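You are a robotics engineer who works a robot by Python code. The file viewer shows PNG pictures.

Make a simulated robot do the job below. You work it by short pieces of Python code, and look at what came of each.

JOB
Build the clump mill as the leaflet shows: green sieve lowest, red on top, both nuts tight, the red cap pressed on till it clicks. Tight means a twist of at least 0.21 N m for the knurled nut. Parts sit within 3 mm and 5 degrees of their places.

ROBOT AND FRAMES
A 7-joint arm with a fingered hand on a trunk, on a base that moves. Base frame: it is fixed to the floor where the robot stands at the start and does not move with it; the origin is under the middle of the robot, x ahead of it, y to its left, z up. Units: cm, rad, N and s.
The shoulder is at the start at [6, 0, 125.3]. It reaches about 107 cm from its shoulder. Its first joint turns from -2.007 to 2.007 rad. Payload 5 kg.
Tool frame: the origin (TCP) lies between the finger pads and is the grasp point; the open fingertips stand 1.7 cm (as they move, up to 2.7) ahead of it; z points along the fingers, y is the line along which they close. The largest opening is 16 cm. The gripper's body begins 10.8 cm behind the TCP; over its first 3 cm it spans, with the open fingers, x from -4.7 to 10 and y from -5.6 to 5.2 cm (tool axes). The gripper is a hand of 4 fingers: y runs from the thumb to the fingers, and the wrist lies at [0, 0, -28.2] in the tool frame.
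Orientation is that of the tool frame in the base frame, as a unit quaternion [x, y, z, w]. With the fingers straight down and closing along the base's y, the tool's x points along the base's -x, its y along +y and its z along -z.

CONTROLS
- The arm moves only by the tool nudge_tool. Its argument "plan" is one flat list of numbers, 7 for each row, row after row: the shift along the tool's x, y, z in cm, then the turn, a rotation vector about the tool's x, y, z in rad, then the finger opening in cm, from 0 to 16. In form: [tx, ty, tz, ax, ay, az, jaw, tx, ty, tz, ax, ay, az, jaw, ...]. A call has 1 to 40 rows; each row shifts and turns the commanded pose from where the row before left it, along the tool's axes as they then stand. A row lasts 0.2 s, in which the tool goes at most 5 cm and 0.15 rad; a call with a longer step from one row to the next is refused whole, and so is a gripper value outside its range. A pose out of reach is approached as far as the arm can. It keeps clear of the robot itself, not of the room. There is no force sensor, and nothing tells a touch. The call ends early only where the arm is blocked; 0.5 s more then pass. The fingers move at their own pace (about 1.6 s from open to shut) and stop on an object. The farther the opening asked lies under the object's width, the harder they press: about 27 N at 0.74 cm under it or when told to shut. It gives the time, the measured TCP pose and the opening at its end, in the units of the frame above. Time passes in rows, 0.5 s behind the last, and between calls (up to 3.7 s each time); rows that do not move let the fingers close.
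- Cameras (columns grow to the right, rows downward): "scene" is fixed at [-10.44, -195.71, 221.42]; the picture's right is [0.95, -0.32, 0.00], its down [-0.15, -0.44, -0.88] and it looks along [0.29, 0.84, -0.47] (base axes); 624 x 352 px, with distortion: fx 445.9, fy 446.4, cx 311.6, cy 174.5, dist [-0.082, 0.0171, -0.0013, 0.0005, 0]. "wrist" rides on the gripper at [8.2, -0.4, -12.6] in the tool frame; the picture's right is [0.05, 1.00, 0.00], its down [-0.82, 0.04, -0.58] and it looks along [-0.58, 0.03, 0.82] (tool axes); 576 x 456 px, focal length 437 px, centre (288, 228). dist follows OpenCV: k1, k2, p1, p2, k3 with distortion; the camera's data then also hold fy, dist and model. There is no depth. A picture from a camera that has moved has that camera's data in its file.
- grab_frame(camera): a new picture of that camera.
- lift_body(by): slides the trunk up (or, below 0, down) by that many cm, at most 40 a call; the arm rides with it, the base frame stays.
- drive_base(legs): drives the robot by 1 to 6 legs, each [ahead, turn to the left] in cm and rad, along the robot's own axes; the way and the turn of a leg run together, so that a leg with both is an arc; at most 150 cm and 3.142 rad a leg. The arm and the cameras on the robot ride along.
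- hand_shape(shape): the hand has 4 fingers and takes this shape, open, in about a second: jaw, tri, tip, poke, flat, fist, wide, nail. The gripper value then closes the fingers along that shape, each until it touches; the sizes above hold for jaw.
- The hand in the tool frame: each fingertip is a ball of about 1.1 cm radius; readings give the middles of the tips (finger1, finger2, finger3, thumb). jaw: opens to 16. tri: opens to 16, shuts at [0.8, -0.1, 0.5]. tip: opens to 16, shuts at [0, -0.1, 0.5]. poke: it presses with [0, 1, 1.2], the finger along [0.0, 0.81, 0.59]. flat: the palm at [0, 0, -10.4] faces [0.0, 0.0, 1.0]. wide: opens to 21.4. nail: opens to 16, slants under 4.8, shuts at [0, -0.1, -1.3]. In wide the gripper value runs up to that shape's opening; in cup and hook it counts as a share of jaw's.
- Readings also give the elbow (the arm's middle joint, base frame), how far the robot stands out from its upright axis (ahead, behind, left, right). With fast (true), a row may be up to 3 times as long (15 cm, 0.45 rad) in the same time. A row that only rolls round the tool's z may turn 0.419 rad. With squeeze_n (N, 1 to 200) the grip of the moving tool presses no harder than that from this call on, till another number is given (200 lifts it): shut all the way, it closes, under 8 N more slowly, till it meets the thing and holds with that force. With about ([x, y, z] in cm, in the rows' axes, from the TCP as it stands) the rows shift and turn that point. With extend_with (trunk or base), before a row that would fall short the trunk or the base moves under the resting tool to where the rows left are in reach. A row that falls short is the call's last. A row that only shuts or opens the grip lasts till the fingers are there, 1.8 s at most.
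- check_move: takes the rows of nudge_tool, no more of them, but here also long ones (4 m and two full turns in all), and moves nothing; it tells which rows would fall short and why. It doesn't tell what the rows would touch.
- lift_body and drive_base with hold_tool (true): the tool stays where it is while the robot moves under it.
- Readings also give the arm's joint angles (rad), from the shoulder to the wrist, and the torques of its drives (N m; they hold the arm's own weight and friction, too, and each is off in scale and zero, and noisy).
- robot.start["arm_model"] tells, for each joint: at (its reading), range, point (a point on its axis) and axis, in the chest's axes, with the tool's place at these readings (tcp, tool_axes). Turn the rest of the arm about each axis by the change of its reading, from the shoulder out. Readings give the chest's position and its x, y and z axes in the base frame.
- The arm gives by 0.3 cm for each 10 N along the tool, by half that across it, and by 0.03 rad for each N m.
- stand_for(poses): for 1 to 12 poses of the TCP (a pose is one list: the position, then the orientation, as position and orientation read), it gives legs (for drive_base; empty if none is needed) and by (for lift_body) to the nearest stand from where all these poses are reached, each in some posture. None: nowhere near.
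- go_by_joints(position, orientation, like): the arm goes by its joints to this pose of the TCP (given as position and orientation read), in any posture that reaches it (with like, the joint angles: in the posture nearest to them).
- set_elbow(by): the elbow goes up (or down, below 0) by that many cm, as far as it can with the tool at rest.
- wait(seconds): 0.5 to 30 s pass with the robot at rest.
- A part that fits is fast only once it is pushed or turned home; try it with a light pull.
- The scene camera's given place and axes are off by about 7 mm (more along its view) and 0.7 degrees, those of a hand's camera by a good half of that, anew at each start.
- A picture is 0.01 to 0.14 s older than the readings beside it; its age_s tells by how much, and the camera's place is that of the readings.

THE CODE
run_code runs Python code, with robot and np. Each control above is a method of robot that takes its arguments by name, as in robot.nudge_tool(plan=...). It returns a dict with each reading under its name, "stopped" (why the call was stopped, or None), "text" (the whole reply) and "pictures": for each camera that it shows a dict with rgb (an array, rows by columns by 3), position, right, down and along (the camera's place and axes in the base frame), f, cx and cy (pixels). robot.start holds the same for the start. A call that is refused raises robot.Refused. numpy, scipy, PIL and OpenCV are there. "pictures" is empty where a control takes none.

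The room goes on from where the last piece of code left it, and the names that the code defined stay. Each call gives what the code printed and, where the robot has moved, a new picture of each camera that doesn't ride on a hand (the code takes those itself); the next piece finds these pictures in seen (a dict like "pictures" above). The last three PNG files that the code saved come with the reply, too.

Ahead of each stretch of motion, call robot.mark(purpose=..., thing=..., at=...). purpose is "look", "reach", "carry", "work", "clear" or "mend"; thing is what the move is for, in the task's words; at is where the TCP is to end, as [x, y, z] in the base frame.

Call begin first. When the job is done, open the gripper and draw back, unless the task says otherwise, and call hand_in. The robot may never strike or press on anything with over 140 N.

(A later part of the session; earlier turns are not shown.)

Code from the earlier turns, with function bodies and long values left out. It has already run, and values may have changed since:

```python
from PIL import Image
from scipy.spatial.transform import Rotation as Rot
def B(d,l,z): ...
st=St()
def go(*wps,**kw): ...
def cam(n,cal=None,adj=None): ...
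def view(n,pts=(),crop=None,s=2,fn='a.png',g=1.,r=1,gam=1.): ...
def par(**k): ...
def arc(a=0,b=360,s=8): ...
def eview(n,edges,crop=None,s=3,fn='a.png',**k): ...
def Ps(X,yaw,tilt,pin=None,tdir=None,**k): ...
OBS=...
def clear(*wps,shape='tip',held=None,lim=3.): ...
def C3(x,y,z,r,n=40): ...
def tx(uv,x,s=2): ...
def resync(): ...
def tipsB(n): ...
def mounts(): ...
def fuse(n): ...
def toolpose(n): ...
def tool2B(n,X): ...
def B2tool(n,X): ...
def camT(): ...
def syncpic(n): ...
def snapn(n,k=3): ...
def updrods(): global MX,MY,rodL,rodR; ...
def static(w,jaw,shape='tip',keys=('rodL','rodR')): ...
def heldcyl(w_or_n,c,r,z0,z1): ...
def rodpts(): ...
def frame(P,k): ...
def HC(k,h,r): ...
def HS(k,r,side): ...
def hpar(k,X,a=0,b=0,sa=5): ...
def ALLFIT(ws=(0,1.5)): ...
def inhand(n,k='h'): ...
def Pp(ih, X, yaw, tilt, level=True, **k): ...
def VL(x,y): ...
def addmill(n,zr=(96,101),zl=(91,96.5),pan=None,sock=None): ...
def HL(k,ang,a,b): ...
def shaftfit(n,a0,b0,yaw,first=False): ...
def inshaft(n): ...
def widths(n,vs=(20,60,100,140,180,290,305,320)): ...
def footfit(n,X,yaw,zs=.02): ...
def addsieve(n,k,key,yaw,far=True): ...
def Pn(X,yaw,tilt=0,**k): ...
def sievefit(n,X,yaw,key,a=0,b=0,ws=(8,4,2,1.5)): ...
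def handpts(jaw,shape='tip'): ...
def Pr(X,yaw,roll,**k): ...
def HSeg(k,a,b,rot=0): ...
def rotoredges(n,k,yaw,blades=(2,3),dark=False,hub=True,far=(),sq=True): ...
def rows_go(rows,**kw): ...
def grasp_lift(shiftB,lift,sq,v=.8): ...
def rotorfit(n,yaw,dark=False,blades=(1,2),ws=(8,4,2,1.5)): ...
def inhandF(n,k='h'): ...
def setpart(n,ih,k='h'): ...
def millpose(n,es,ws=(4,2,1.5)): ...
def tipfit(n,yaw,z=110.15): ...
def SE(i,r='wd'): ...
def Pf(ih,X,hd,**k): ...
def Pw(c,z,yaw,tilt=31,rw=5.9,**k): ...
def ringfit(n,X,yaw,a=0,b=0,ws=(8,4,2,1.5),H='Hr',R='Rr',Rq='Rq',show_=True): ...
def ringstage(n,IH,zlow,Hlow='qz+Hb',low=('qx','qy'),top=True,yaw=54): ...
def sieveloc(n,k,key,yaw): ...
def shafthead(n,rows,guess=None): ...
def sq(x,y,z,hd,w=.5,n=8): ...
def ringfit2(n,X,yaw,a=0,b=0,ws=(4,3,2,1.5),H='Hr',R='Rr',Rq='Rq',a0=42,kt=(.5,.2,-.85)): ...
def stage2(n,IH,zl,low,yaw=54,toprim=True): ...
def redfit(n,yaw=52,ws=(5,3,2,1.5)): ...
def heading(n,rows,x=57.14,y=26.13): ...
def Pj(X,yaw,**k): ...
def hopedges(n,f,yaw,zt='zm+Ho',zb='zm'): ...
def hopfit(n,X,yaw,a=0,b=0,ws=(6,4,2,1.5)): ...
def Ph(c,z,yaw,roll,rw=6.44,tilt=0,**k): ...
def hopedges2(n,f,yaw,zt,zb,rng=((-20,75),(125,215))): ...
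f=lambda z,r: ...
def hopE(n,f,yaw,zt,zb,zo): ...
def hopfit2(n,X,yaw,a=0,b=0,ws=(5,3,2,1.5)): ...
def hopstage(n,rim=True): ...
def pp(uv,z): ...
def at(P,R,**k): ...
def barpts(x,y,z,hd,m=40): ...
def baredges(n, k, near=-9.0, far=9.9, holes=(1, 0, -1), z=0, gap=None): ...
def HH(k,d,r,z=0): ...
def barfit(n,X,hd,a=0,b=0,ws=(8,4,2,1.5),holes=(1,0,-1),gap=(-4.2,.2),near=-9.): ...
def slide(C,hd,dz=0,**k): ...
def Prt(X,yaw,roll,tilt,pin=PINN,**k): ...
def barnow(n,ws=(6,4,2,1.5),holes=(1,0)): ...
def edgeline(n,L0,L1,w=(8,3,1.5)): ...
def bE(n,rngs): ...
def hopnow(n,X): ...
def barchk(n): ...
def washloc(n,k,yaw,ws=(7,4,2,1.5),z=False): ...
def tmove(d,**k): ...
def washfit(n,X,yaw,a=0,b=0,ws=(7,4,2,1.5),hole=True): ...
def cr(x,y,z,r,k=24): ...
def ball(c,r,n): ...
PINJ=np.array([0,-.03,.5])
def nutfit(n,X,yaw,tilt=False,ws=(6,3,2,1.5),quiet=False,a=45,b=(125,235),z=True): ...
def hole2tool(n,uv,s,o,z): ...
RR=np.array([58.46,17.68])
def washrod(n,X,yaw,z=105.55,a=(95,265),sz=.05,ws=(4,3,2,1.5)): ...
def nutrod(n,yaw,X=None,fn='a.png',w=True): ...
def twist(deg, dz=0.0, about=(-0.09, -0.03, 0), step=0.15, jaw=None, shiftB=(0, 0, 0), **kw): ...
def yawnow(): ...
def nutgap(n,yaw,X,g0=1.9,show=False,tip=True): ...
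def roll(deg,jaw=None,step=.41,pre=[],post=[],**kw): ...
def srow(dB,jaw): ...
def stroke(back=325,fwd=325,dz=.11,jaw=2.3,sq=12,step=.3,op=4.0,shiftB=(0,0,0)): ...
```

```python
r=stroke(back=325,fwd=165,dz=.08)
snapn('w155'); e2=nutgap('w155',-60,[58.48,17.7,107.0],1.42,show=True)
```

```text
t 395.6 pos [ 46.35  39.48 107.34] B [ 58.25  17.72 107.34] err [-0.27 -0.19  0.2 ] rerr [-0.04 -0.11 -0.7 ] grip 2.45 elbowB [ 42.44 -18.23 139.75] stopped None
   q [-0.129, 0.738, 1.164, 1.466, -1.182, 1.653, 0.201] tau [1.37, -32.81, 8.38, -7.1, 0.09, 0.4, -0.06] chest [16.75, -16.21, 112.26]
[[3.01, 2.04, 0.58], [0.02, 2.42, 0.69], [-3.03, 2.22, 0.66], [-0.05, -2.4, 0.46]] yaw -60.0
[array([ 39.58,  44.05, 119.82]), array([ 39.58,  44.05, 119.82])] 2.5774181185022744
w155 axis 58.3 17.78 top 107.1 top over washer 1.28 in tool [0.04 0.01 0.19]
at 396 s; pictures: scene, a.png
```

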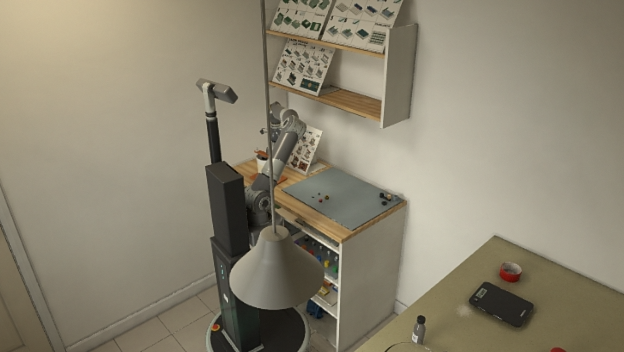

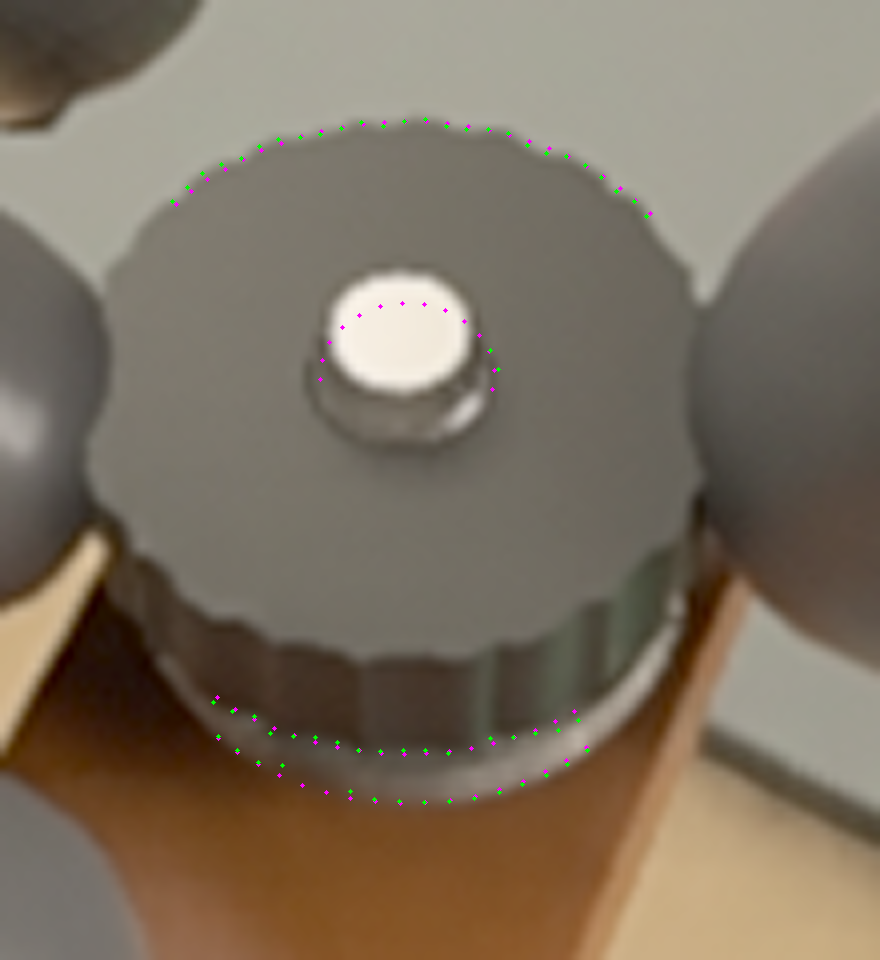

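```python
print([k for k in st.r.keys()])
def tq(r): return [v for k,v in r.items() if 'torque' in k][0]
for i in range(2):
    r=roll(75,step=.27,pre=[srow((.06,0,0),2.3)] if i==0 else [])
    if abs(tq(r)[6])>.15: break
snapn('w156'); e2=nutgap('w156',yawnow(),[58.48,17.7,106.95],1.38,show=True)
```

```text
['stopped', 'text', 'time', 'position', 'orientation', 'grip_width', 'shape', 'fingertips', 'joint angles', 'joint torques', 'elbow', "joints allow a turn about the tool's z of", 'trunk travel left (down, up)', 'robot x, y, heading', 'stands out', 'chest position', 'chest axes', 'pictures']
t 397.3 pos [ 46.52  39.55 107.3 ] B [ 58.43  17.72 107.3 ] err [-0.16 -0.15  0.16] rerr [ 0.38 -0.16 -0.1 ] grip 2.38 elbowB [ 39.99 -16.76 141.46] stopped None
   q [-0.192, 0.658, 1.016, 1.464, -1.035, 1.581, 1.454] tau [1.96, -32.54, 5.87, -7.93, -0.73, -0.13, -0.02] chest [16.78, -16.19, 112.16]
[[3.01, 2.04, 0.58], [-0.02, 2.29, 0.68], [-2.98, 2.12, 0.54], [0.0, -2.43, 0.38]] yaw -135.0
t 398.8 pos [ 46.47  39.46 107.26] B [ 58.35  17.66 107.26] err [-0.21 -0.24  0.12] rerr [ 0.23 -0.01 -0.27] grip 2.47 elbowB [ 37.49 -15.23 143.24] stopped None
   q [-0.298, 0.579, 0.819, 1.466, -0.874, 1.522, 2.702] tau [1.15, -32.53, 4.23, -8.67, -0.6, 0.34, 0.03] chest [16.92, -16.16, 112.23]
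[[3.01, 2.04, 0.58], [-0.02, 2.29, 0.68], [-2.98, 2.12, 0.54], [0.05, -2.64, 0.38]] yaw 150.0
[array([ 54.64,  38.97, 119.79]), array([ 54.64,  38.97, 119.79])] 6.198905285493828
w156 axis 58.45 17.73 top 106.98 top over washer 1.553 in tool [ 0.06 -0.12  0.26]
at 401 s; pictures: scene, a.png
```

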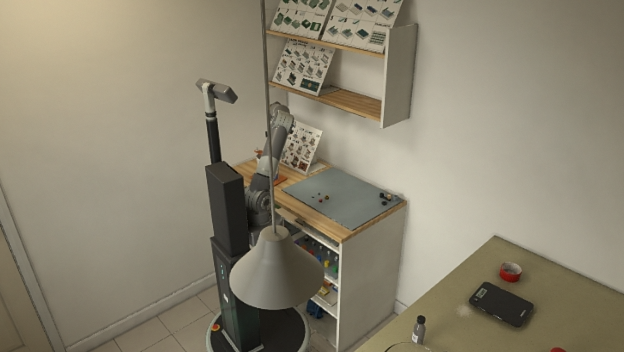

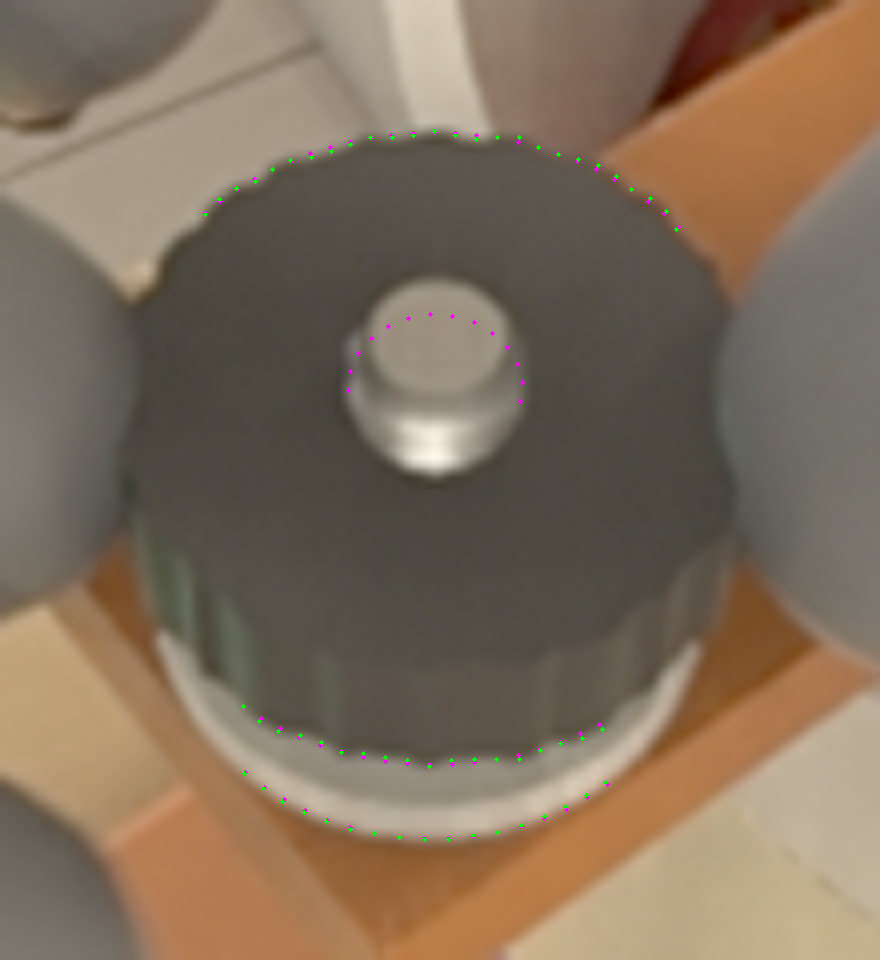

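```python
r=stroke(back=315,fwd=80,dz=.0)
for i in range(3):
    if abs(tq(r)[6])>.12: break
    r=roll(78,step=.28)
snapn('w157'); e2=nutgap('w157',yawnow(),[58.46,17.7,106.9],1.38,show=True)
```

```text
t 411.7 pos [ 46.52  39.44 107.28] B [ 58.39  17.62 107.28] err [-0.16 -0.26  0.14] rerr [ 0.2  -0.16 -0.09] grip 2.49 elbowB [ 43.94 -19.25 137.85] stopped None
   q [-0.087, 0.817, 1.283, 1.466, -1.312, 1.723, -1.262] tau [-0.15, -32.42, 10.81, -6.18, 0.74, 0.24, 0.03] chest [16.89, -16.18, 112.23]
[[3.01, 1.9, 0.51], [-0.04, 2.45, 0.64], [-2.98, 2.12, 0.54], [-0.02, -2.46, 0.42]] yaw 25.0
t 413.6 pos [ 46.43  39.51 107.25] B [ 58.33  17.72 107.25] err [-0.25 -0.19  0.11] rerr [ 0.11 -0.03 -0.16] grip 2.35 elbowB [ 42.18 -18.07 139.46] stopped None
   q [-0.126, 0.745, 1.171, 1.463, -1.19, 1.658, 0.072] tau [0.01, -33.0, 9.47, -7.4, 0.15, -0.38, -0.02] chest [16.92, -16.2, 112.2]
[[2.99, 1.97, 0.62], [-0.01, 2.46, 0.64], [-2.98, 2.12, 0.54], [-0.02, -2.46, 0.42]] yaw -53.0
t 415.5 pos [ 46.47  39.59 107.22] B [ 58.4   17.78 107.22] err [-0.21 -0.11  0.08] rerr [-0.02 -0.16 -0.16] grip 2.26 elbowB [ 40.16 -16.97 141.41] stopped None
   q [-0.185, 0.672, 1.035, 1.464, -1.058, 1.595, 1.393] tau [0.61, -32.25, 6.75, -8.34, -0.15, -0.23, 0.03] chest [16.71, -16.1, 112.4]
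[[2.99, 1.97, 0.62], [0.0, 2.35, 0.53], [-2.97, 1.93, 0.63], [-0.02, -2.53, 0.57]] yaw -131.0
t 417.3 pos [ 46.52  39.65 107.46] B [ 58.47  17.81 107.46] err [-0.16 -0.05  0.32] rerr [ 0.11 -0.12 -0.46] grip 2.31 elbowB [ 37.81 -15.37 142.96] stopped None
   q [-0.29, 0.588, 0.838, 1.463, -0.894, 1.529, 2.693] tau [1.99, -33.15, 4.69, -8.06, -0.5, 0.3, -0.05] chest [16.71, -16.09, 112.38]
[[2.99, 1.97, 0.62], [-0.06, 2.44, 0.69], [-3.06, 2.11, 0.56], [-0.02, -2.57, 0.46]] yaw 151.0
[array([ 54.76,  39.12, 119.91]), array([ 54.76,  39.12, 119.91])] 0.8524495918615984
w157 axis 58.6 17.74 top 107.0 top over washer 1.619 in tool [ 0.11 -0.08  0.39]
at 417 s; pictures: scene, a.png
```

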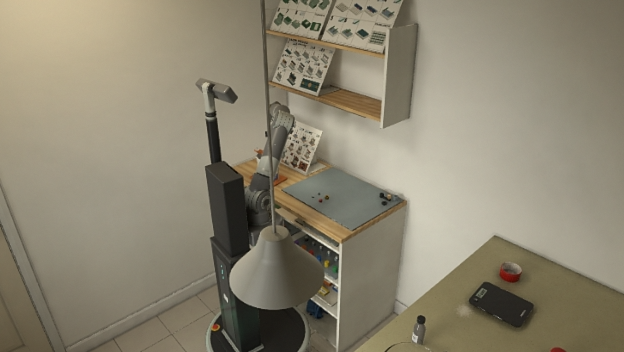

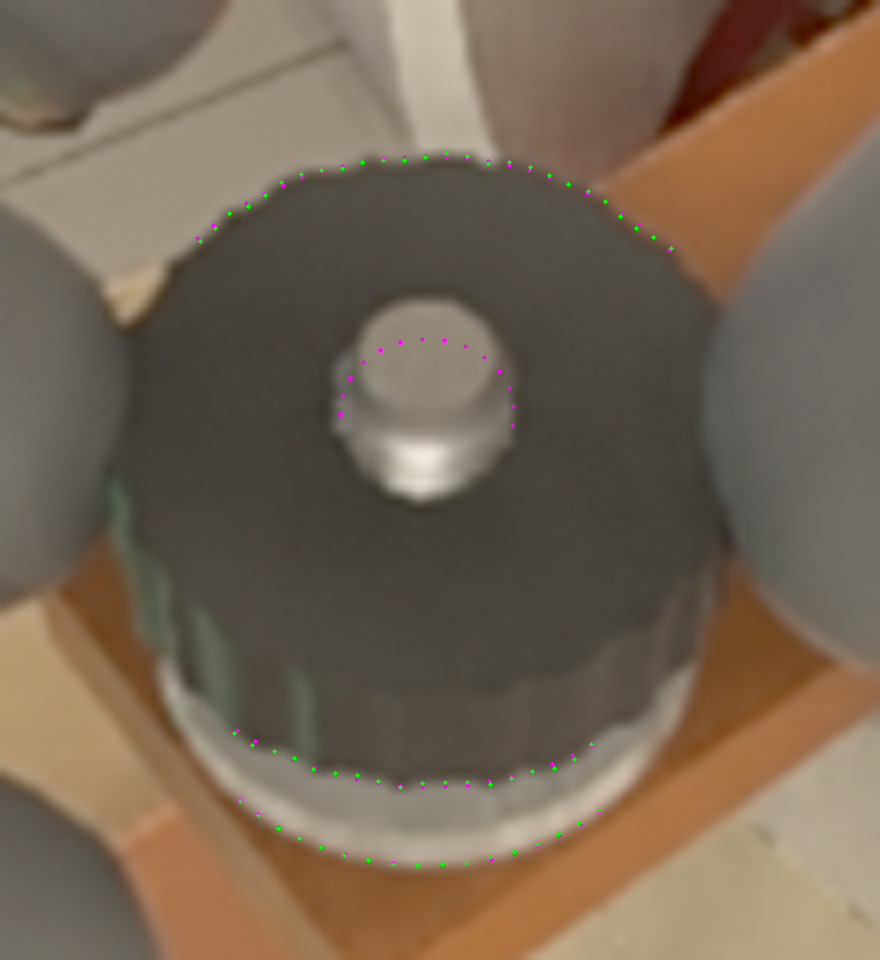

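```python
def tile(ns,crop,s,fn,gam=.6,pts=None):
    ims=[]
    for n in ns:
        view(n,[] if pts is None else pts(n),crop=crop,s=s,fn='t.png',gam=gam); ims.append(np.array(Image.open('t.png')))
    import os; os.remove('t.png')
    Image.fromarray(np.concatenate(ims,1)).save(fn)
tile(['w153','w154','w156','w157'],(250,200,340,345),4,'a.png')
view('w157',[cr(*RR,105.55,1.357,40),cr(57.12,26.15,104.2,7.07,80),np.array([[58.46,17.68,z] for z in np.arange(89,107.4,1)])],s=2,fn='b.png',gam=.7)
```

```text
at 417 s; pictures: a.png, b.png
```

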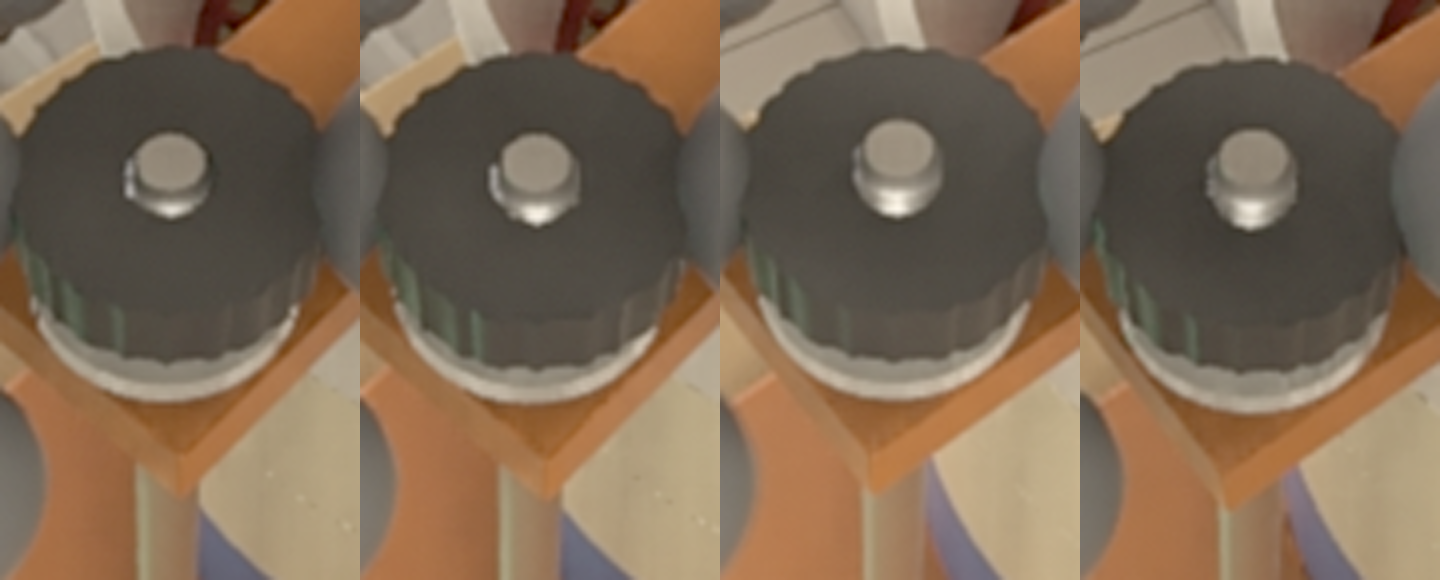

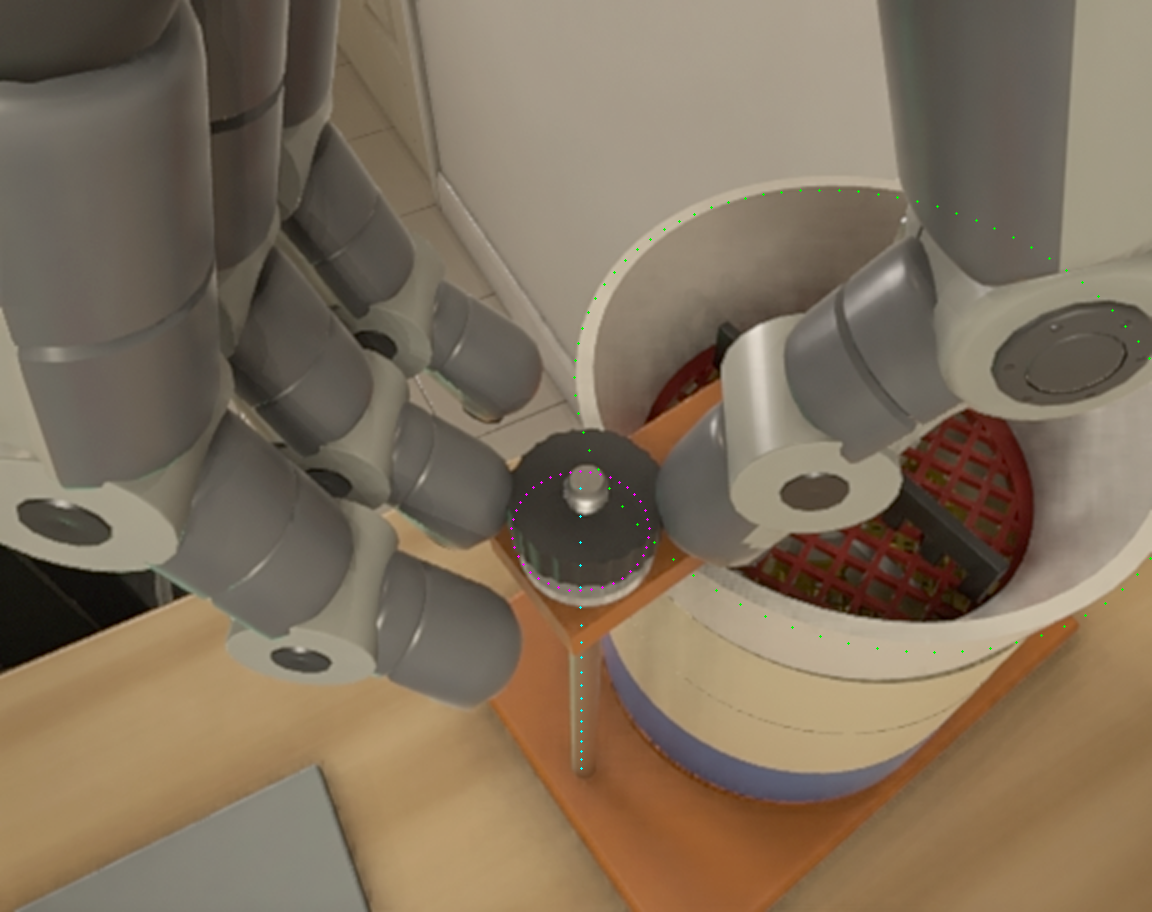

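```python
def millfit(n,yaw,show=None,X=(57.12,26.15)):
    par(mx=(X[0],1),my=(X[1],1),mz=(104.3,1),bx=(X[0],1),by=(X[1],1))
    t=arc(0,355,5); cm=cam(n)
    return t
def ov(n): return [cr(*RR,105.55,1.357,40),cr(57.12,26.15,104.2,7.07,80),np.array([[58.46,17.68,z] for z in np.arange(89,107.4,1)]),cr(57.12,26.15,89.1,7.07,80)]
tile(['w150','w154'],(230,60,576,456),2,'a.png',gam=.7,pts=ov)
tile(['w156','w157'],(230,60,576,456),2,'b.png',gam=.7,pts=ov)
tile(['w143','w148'],(150,10,496,456),2,'c.png',gam=.7,pts=ov)
```

```text
at 417 s; pictures: a.png, b.png, c.png
```

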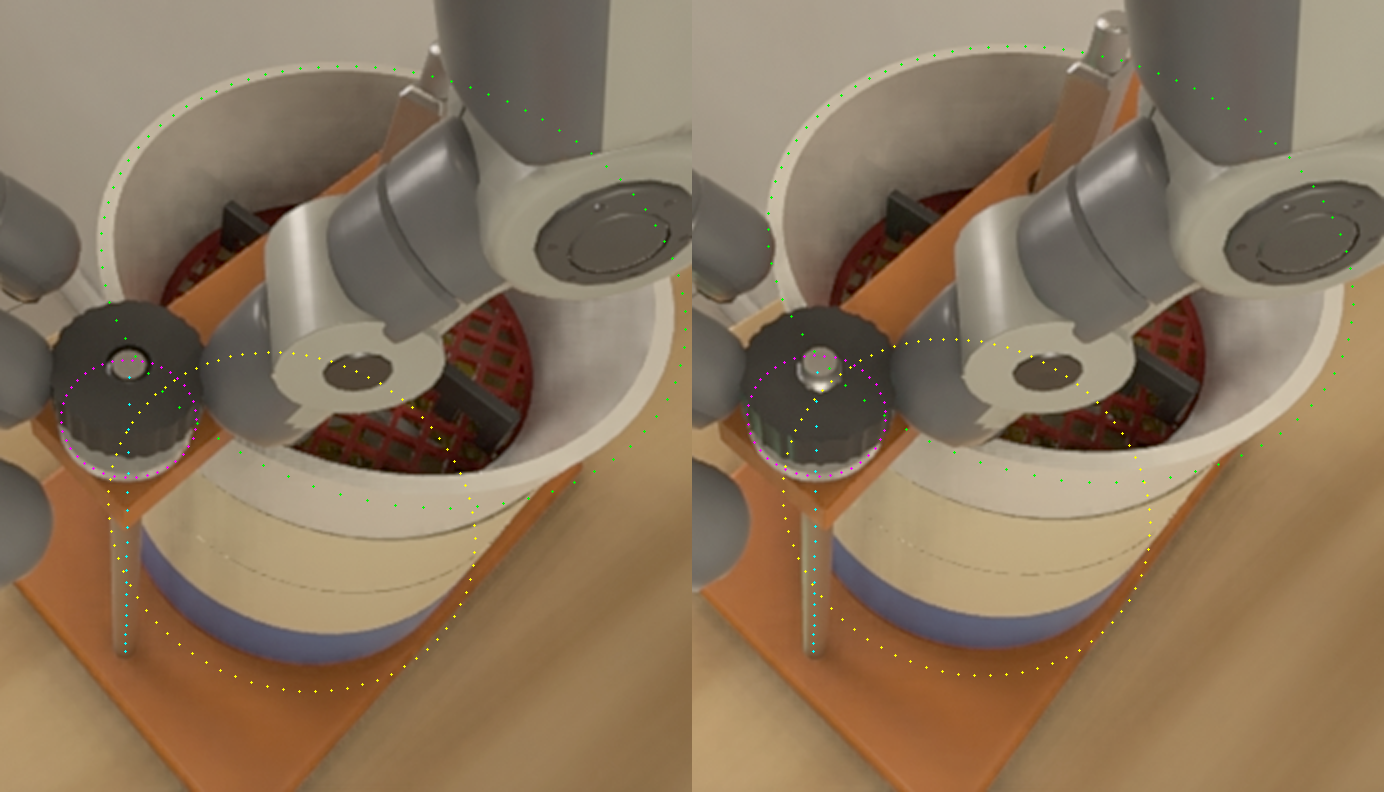

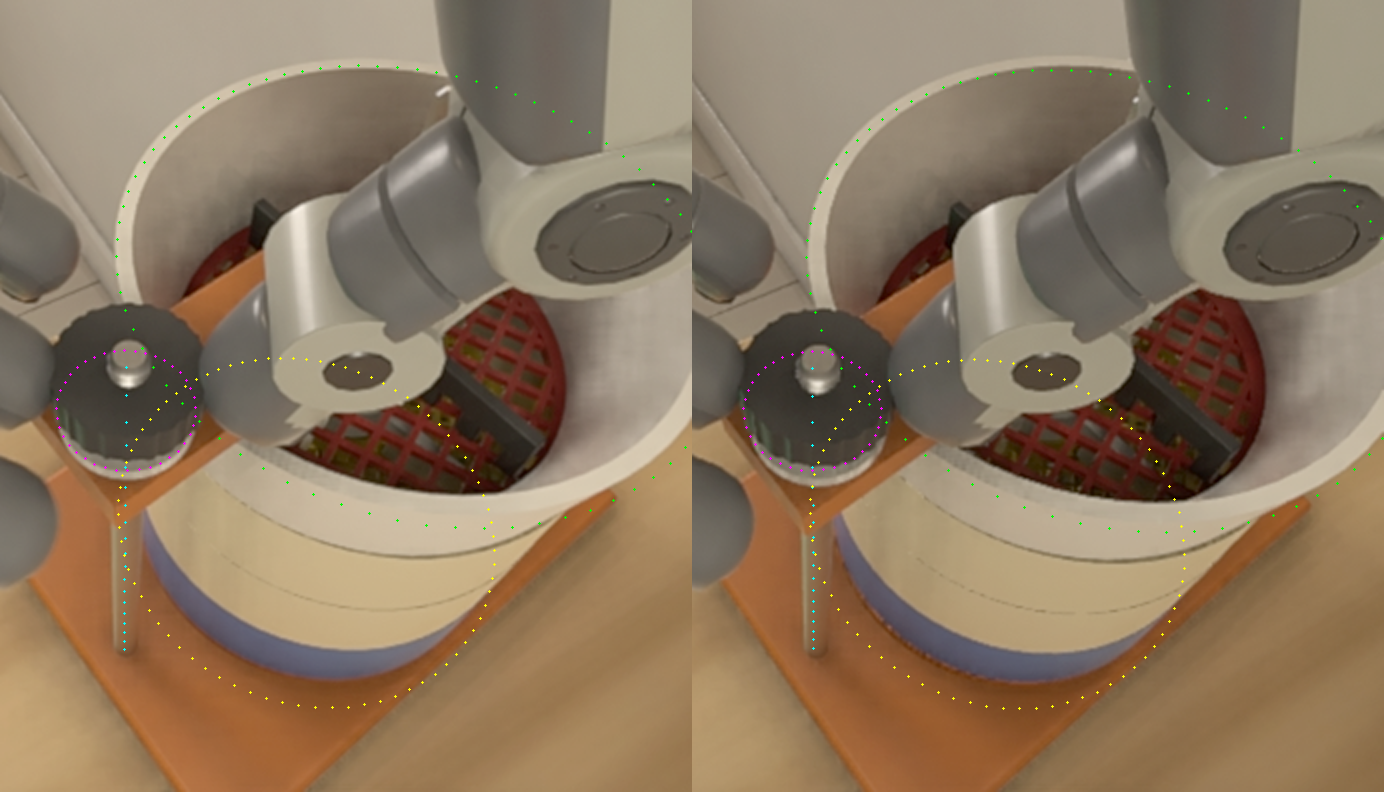

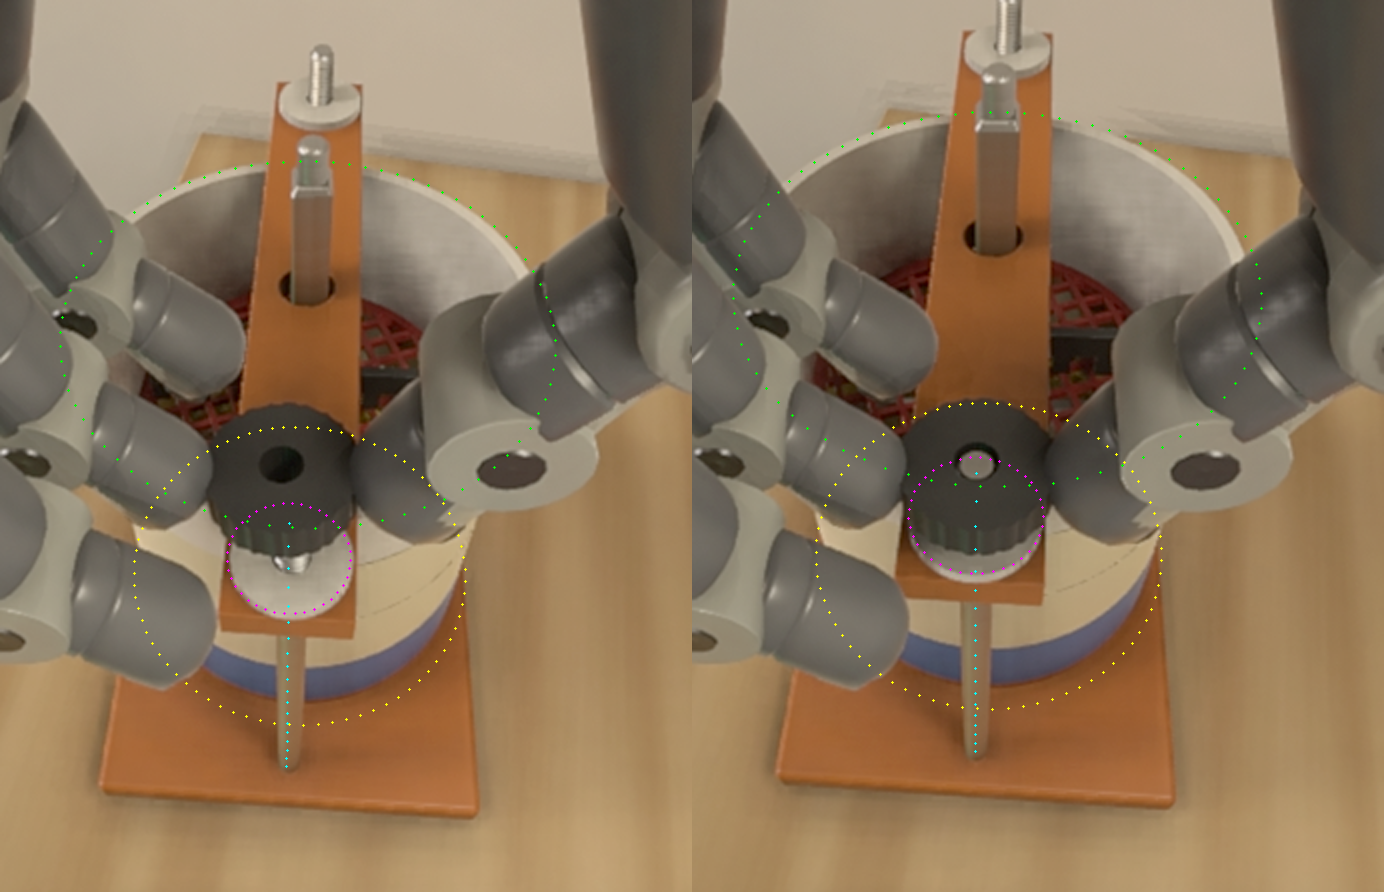

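```python
r=roll(-314,jaw=4.0,pre=[[0,0,0,0,0,0,4.0],[0,0,-.1,0,0,0,4.0]])
snapn('w158'); e2=nutgap('w158',105,[58.46,17.7,106.9],1.45,show=False)
tile(['w151','w158'],(170,0,456,456),2.5,'a.png',gam=.7,pts=ov)
tile(['w151','w158'],(250,0,410,150),5,'b.png',gam=.8)
```

```text
t 421.9 pos [ 46.66  39.45 107.4 ] B [ 58.52  17.57 107.4 ] err [-0.02 -0.25  0.16] rerr [0.26 0.   0.32] grip 3.98 elbowB [ 45.21 -19.73 136.6 ] stopped None
   q [-0.068, 0.867, 1.356, 1.463, -1.396, 1.775, -2.656] tau [-0.42, -33.41, 10.92, -6.37, 0.22, 0.06, -0.03] chest [16.86, -16.21, 112.17]
[[2.99, 3.17, 0.68], [0.0, 3.14, 0.68], [-2.98, 2.99, 0.65], [-0.05, -3.24, 0.4]] yaw 105.0
[array([ 52.09,  33.35, 119.88]), array([ 52.09,  33.35, 119.88])] 1.757076429499675
w158 axis 58.56 17.72 top 106.93 top over washer 1.723 in tool [-0.07 -0.11  0.45]
at 422 s; pictures: scene, a.png, b.png
```

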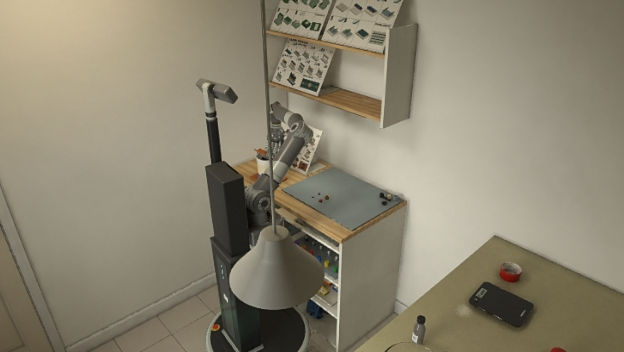

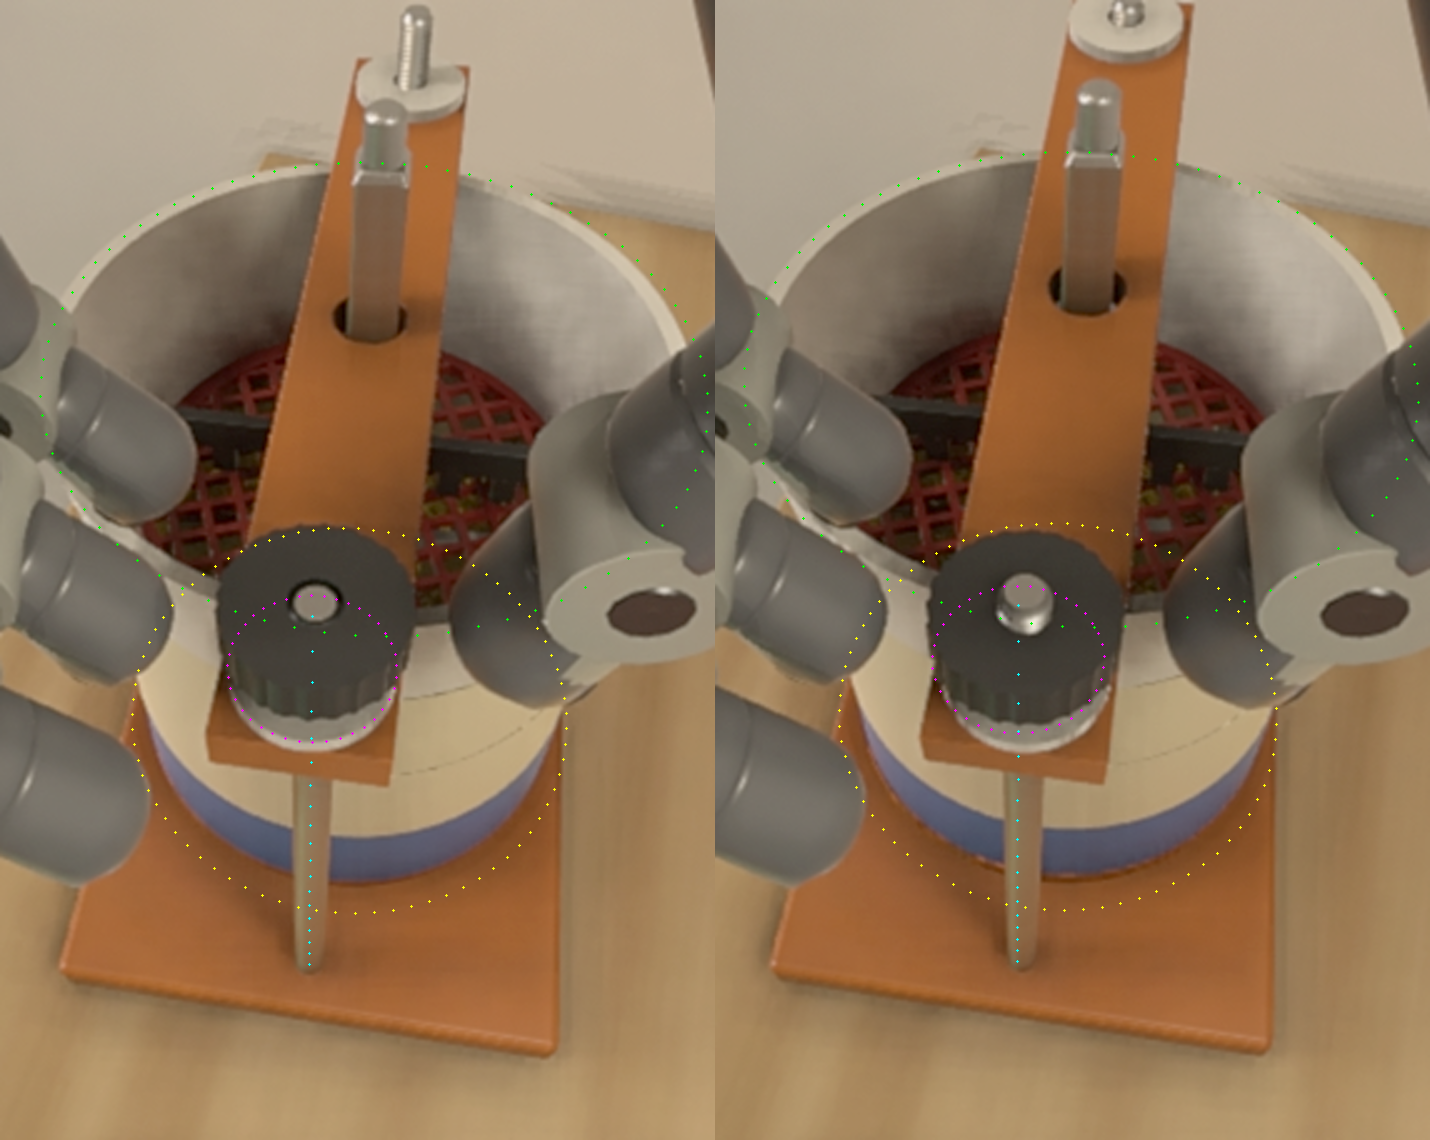

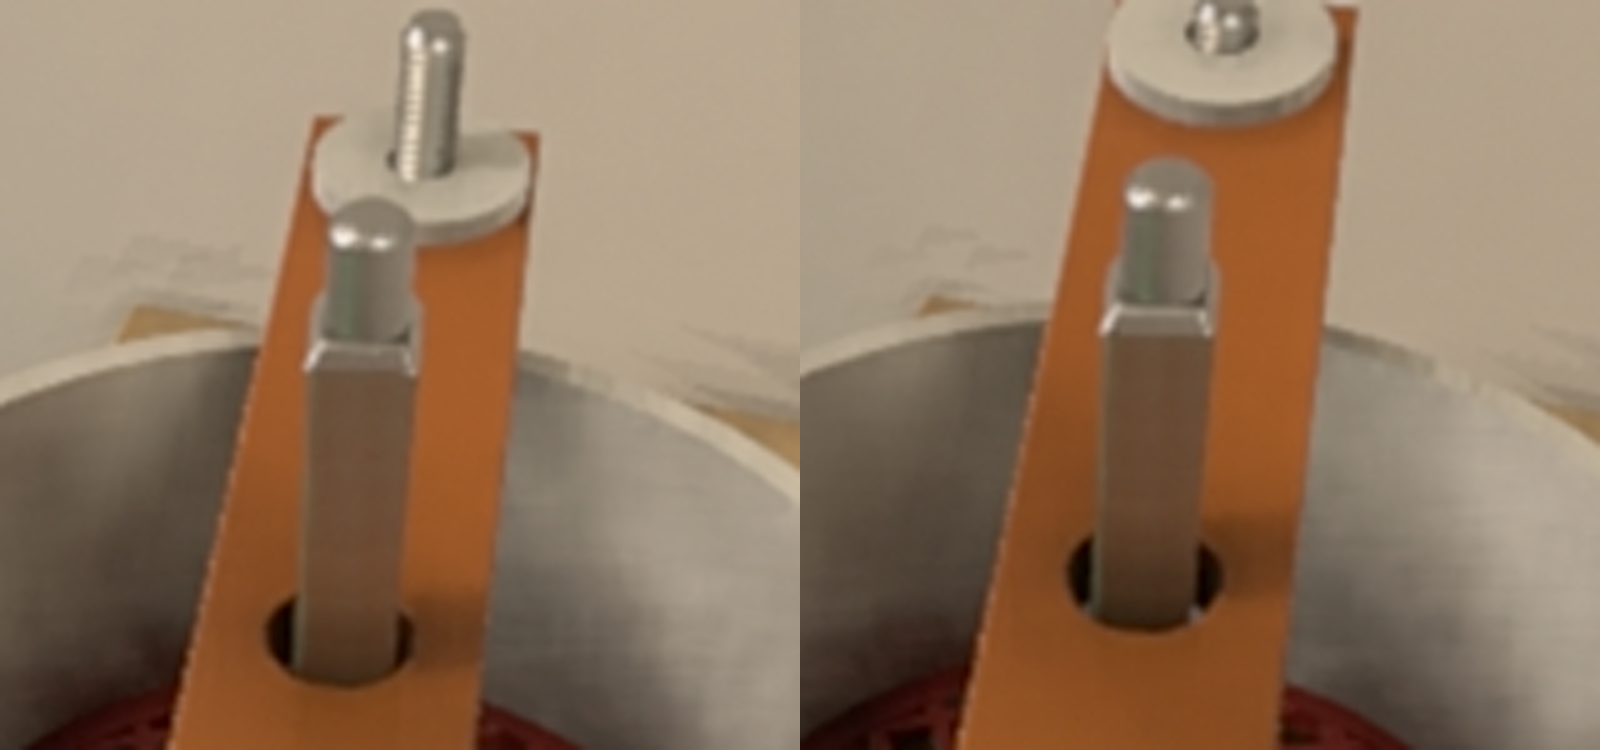

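```python
robot.mark(purpose="mend",thing="back the first knurled nut off so that the bar lies level",at=[float(x) for x in st.p])
def unstroke(back=320,fwd=320,dz=0.,jaw=2.3,sq=12,step=.3,op=4.0):
    n=int(np.ceil(np.radians(back)/.41)); rows=([[0,0,0,0,0,0,op]] if st.jaw!=op else [])+[[0,0,0,0,0,np.radians(back)/n,op]]*n
    rows+=([[0,0,dz,0,0,0,op]] if dz else [])+[[0,0,0,0,0,0,jaw],[0,0,0,0,0,0,jaw]]
    m=int(np.ceil(np.radians(fwd)/step)); rows+=[[0,0,0,0,0,-np.radians(fwd)/m,jaw]]*m
    r=rows_go(rows,squeeze_n=sq); print(r['fingertips'],'yaw',round(yawnow(),1)); return r
r=unstroke(318,318,dz=.05,jaw=2.2,sq=18)
snapn('w159'); e2=nutgap('w159',105,[58.46,17.7,107.0],1.55,show=False)
tile(['w151','w159'],(170,0,456,456),2.5,'a.png',gam=.7,pts=ov)
```

```text
t 430.6 pos [ 46.64  39.44 107.39] B [ 58.5   17.57 107.39] err [-0.04 -0.26  0.2 ] rerr [ 0.36 -0.3   0.06] grip 2.34 elbowB [ 42.74 -18.14 139.46] stopped None
   q [-0.11, 0.763, 1.21, 1.468, -1.225, 1.67, -2.677] tau [-1.66, -31.26, 9.42, -6.75, 1.01, 0.28, 0.0] chest [16.87, -16.22, 112.2]
[[2.95, 1.8, 0.6], [0.01, 2.37, 0.59], [-2.96, 2.1, 0.58], [0.03, -2.55, 0.44]] yaw 105.0
[array([ 51.97,  33.17, 119.92]), array([ 51.97,  33.17, 119.92])] 0.8031036793372319
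w159 axis 58.52 17.64 top 107.02 top over washer 1.382 in tool [-0.06 -0.12  0.36]
at 431 s; pictures: scene, a.png
```

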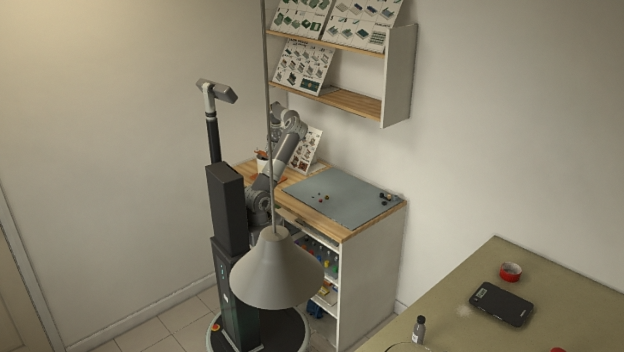

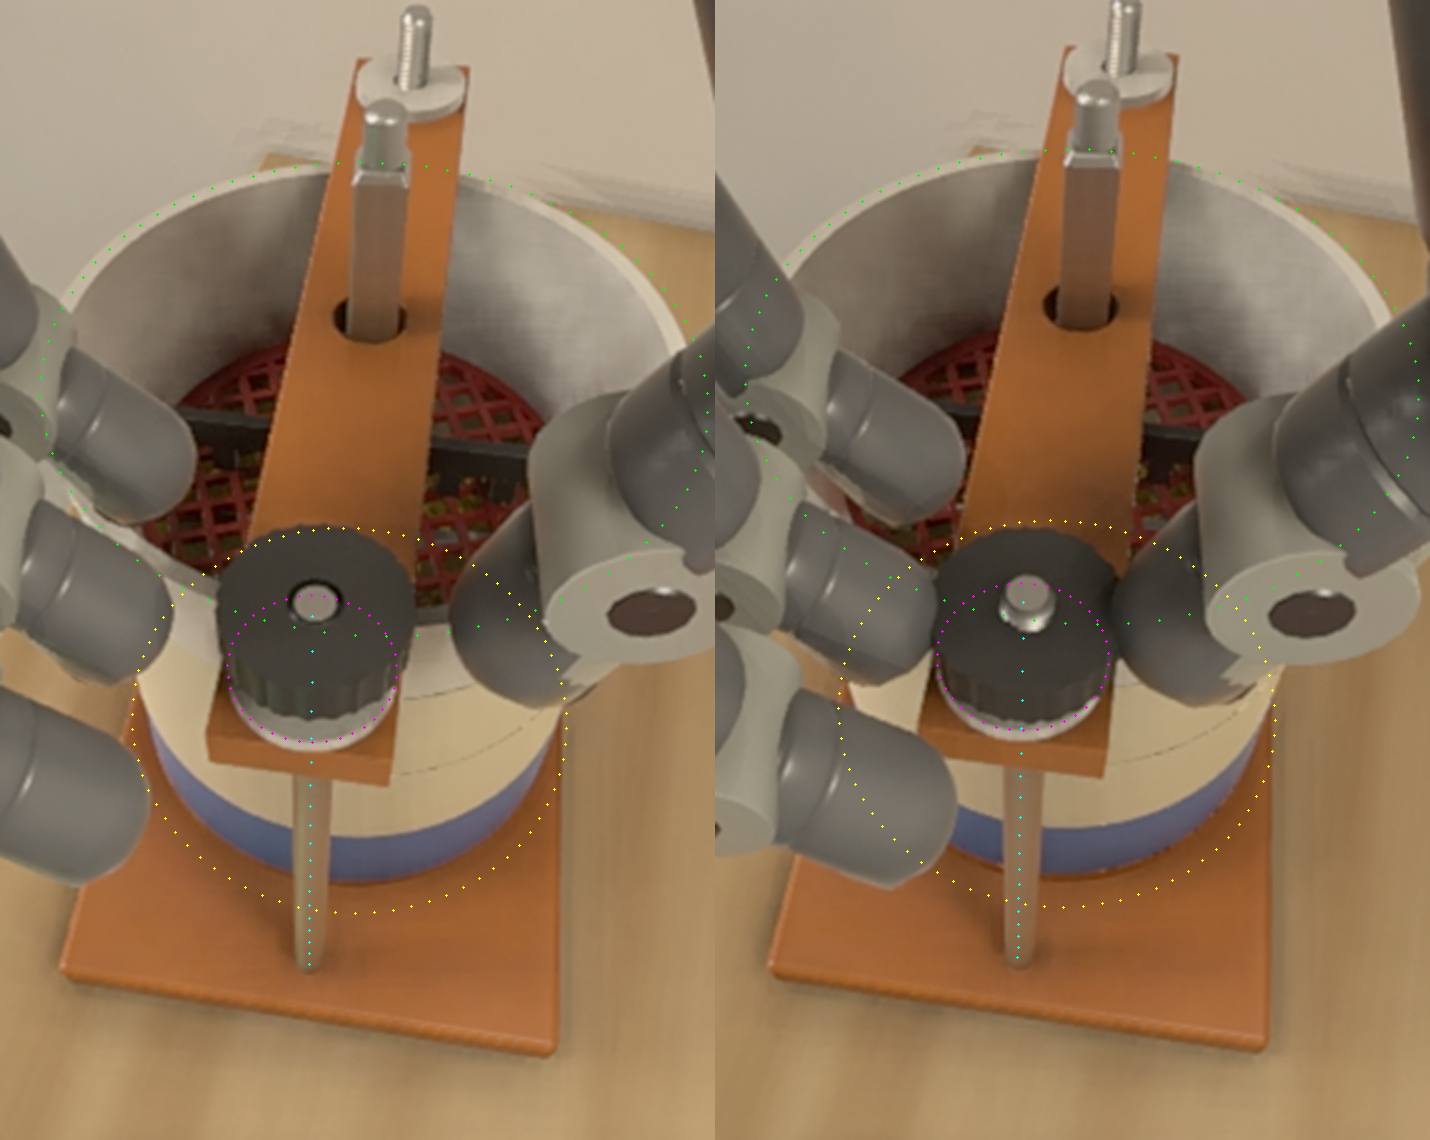

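```python
def tilev(ns,crop,s,fn,gam=.6,pts=None):
    ims=[]
    for n in ns:
        view(n,[] if pts is None else pts(n),crop=crop,s=s,fn='t.png',gam=gam); ims.append(np.array(Image.open('t.png')))
    import os; os.remove('t.png')
    Image.fromarray(np.concatenate(ims,0)).save(fn)
tilev(['w151','w158','w159'],(225,290,405,365),6,'a.png',gam=.8)
```

```text
at 431 s; pictures: a.png
```

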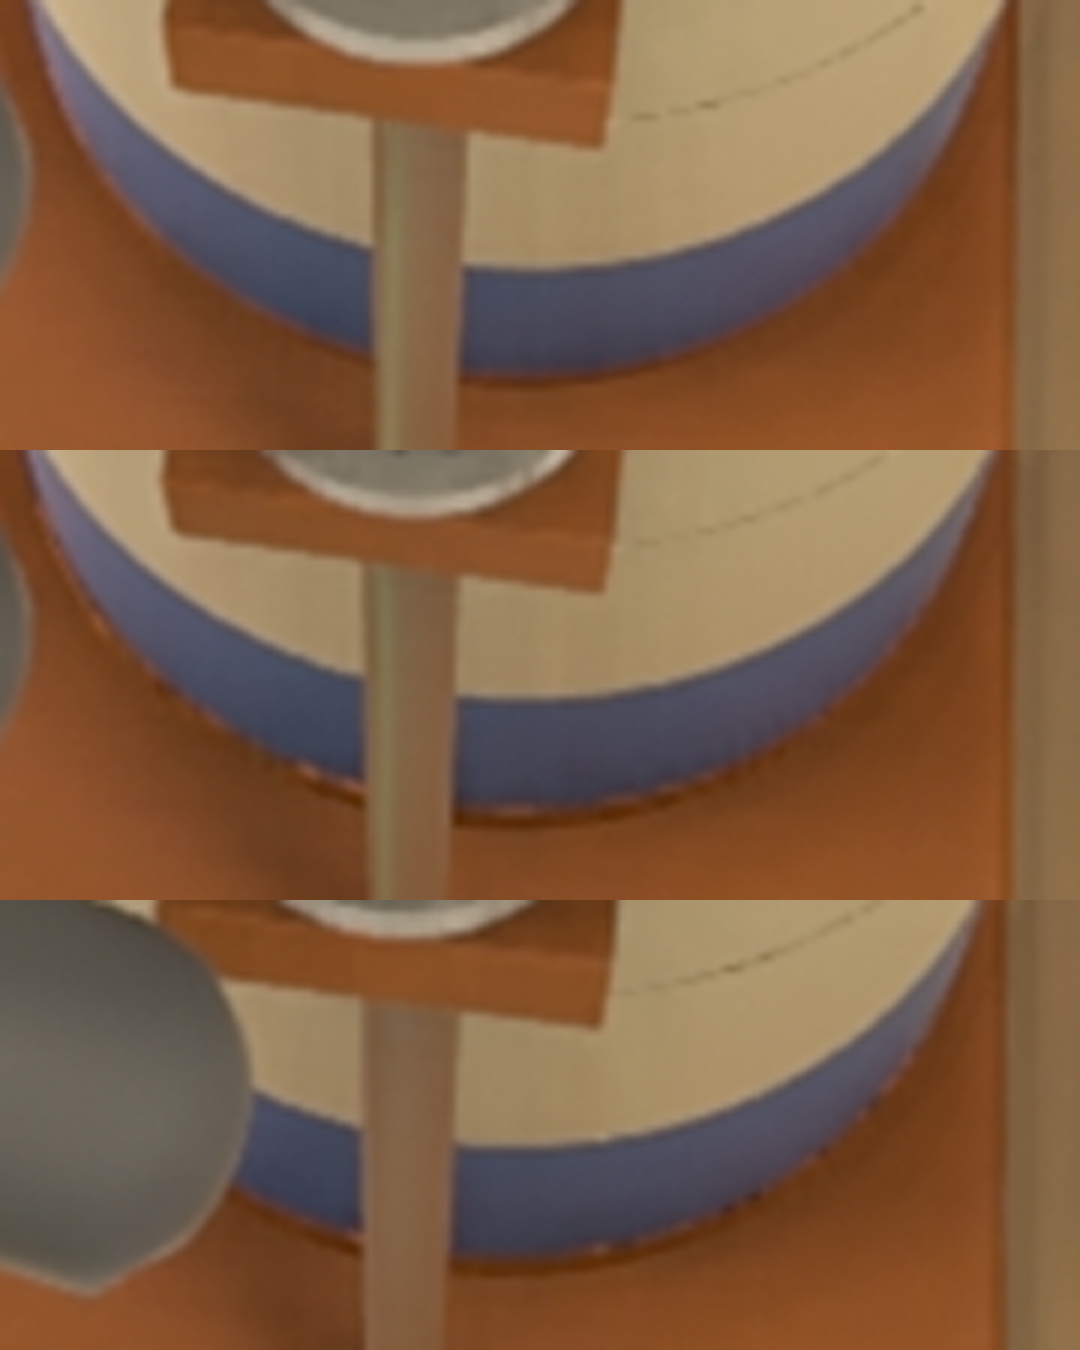

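```python
OBS['nutB']=('v',85.905,-43.72,90.41,1.5); OBS['nutR']=('v',58.47,17.68,107.0,1.5)
YN=50
robot.mark(purpose="clear",thing="first knurled nut",at=[float(x) for x in st.p+B(0,0,3)])
r=rows_go([[0,0,0,0,0,0,4.0]],squeeze_n=12)
W=[dict(p=st.p+B(0,0,3),v=2),Ps([62,3,108.5],85,0,pin=PINJ),Ps([71,-20,98],62,0,pin=PINJ),Ps([82,-40,95.5],YN,0,pin=PINJ),Ps([85.5,-43.72,93.4],YN,0,pin=PINJ,jaw=4.0,v=2.)]
clear(*W,shape='jaw')
robot.mark(purpose="reach",thing="second knurled nut",at=[float(x) for x in B(85.9,-43.72,90.8)])
r=go(*W); print(r['fingertips'])
snapn('w160'); n='w160'
e2=nutfit(n,[85.905,-43.72,90.41],YN,z=False)
eview(n,e2,s=2,fn='a.png',gam=.6)
```

```text
t 431.9 pos [ 46.5   39.38 107.31] B [ 58.35  17.57 107.31] err [-0.18 -0.32  0.12] rerr [ 0.26  0.   -0.2 ] grip 3.91 elbowB [ 42.74 -18.14 139.46] stopped None
   q [-0.11, 0.763, 1.208, 1.468, -1.223, 1.67, -2.674] tau [0.14, -31.81, 9.06, -7.38, 0.14, -0.04, -0.06] chest [16.87, -16.21, 112.2]
21 rows, reach 74.5 {'rodR': (1.7, 0), 'knob': (2.4, 20), 'nutB': (2.1, 20), 'nutR': (1.0, 0)} every row is in reach

t 436.5 pos [95.63 -6.26 93.97] B [ 85.2  -43.87  93.97] err [-0.18 -0.27  0.07] rerr [ 0.39 -0.14  0.08] grip 3.92 elbowB [ 46.24 -40.41 126.95] stopped None
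   q [0.503, 1.121, 0.808, 0.866, -1.211, 1.646, -2.958] tau [0.67, -47.94, 6.82, -6.97, 0.02, -0.09, -0.03] chest [16.85, -16.23, 112.17]
[[3.04, 2.99, 0.74], [0.03, 3.08, 0.65], [-3.02, 3.14, 0.63], [0.04, -3.25, 0.33]]
[array([ 93.66, -14.37, 106.43]), array([ 93.66, -14.37, 106.43])] 5.751027960526316
hx=85.926(0.00) hy=-43.729(0.00)
w160/t:19/19,0.13 w160/h:18/18,0.12 w160/b:23/23,0.41
in hand (array([-0.56, -0.53,  3.54]), array([-0.01,  0.  , -1.  ]))
at 436 s; pictures: scene, a.png
```

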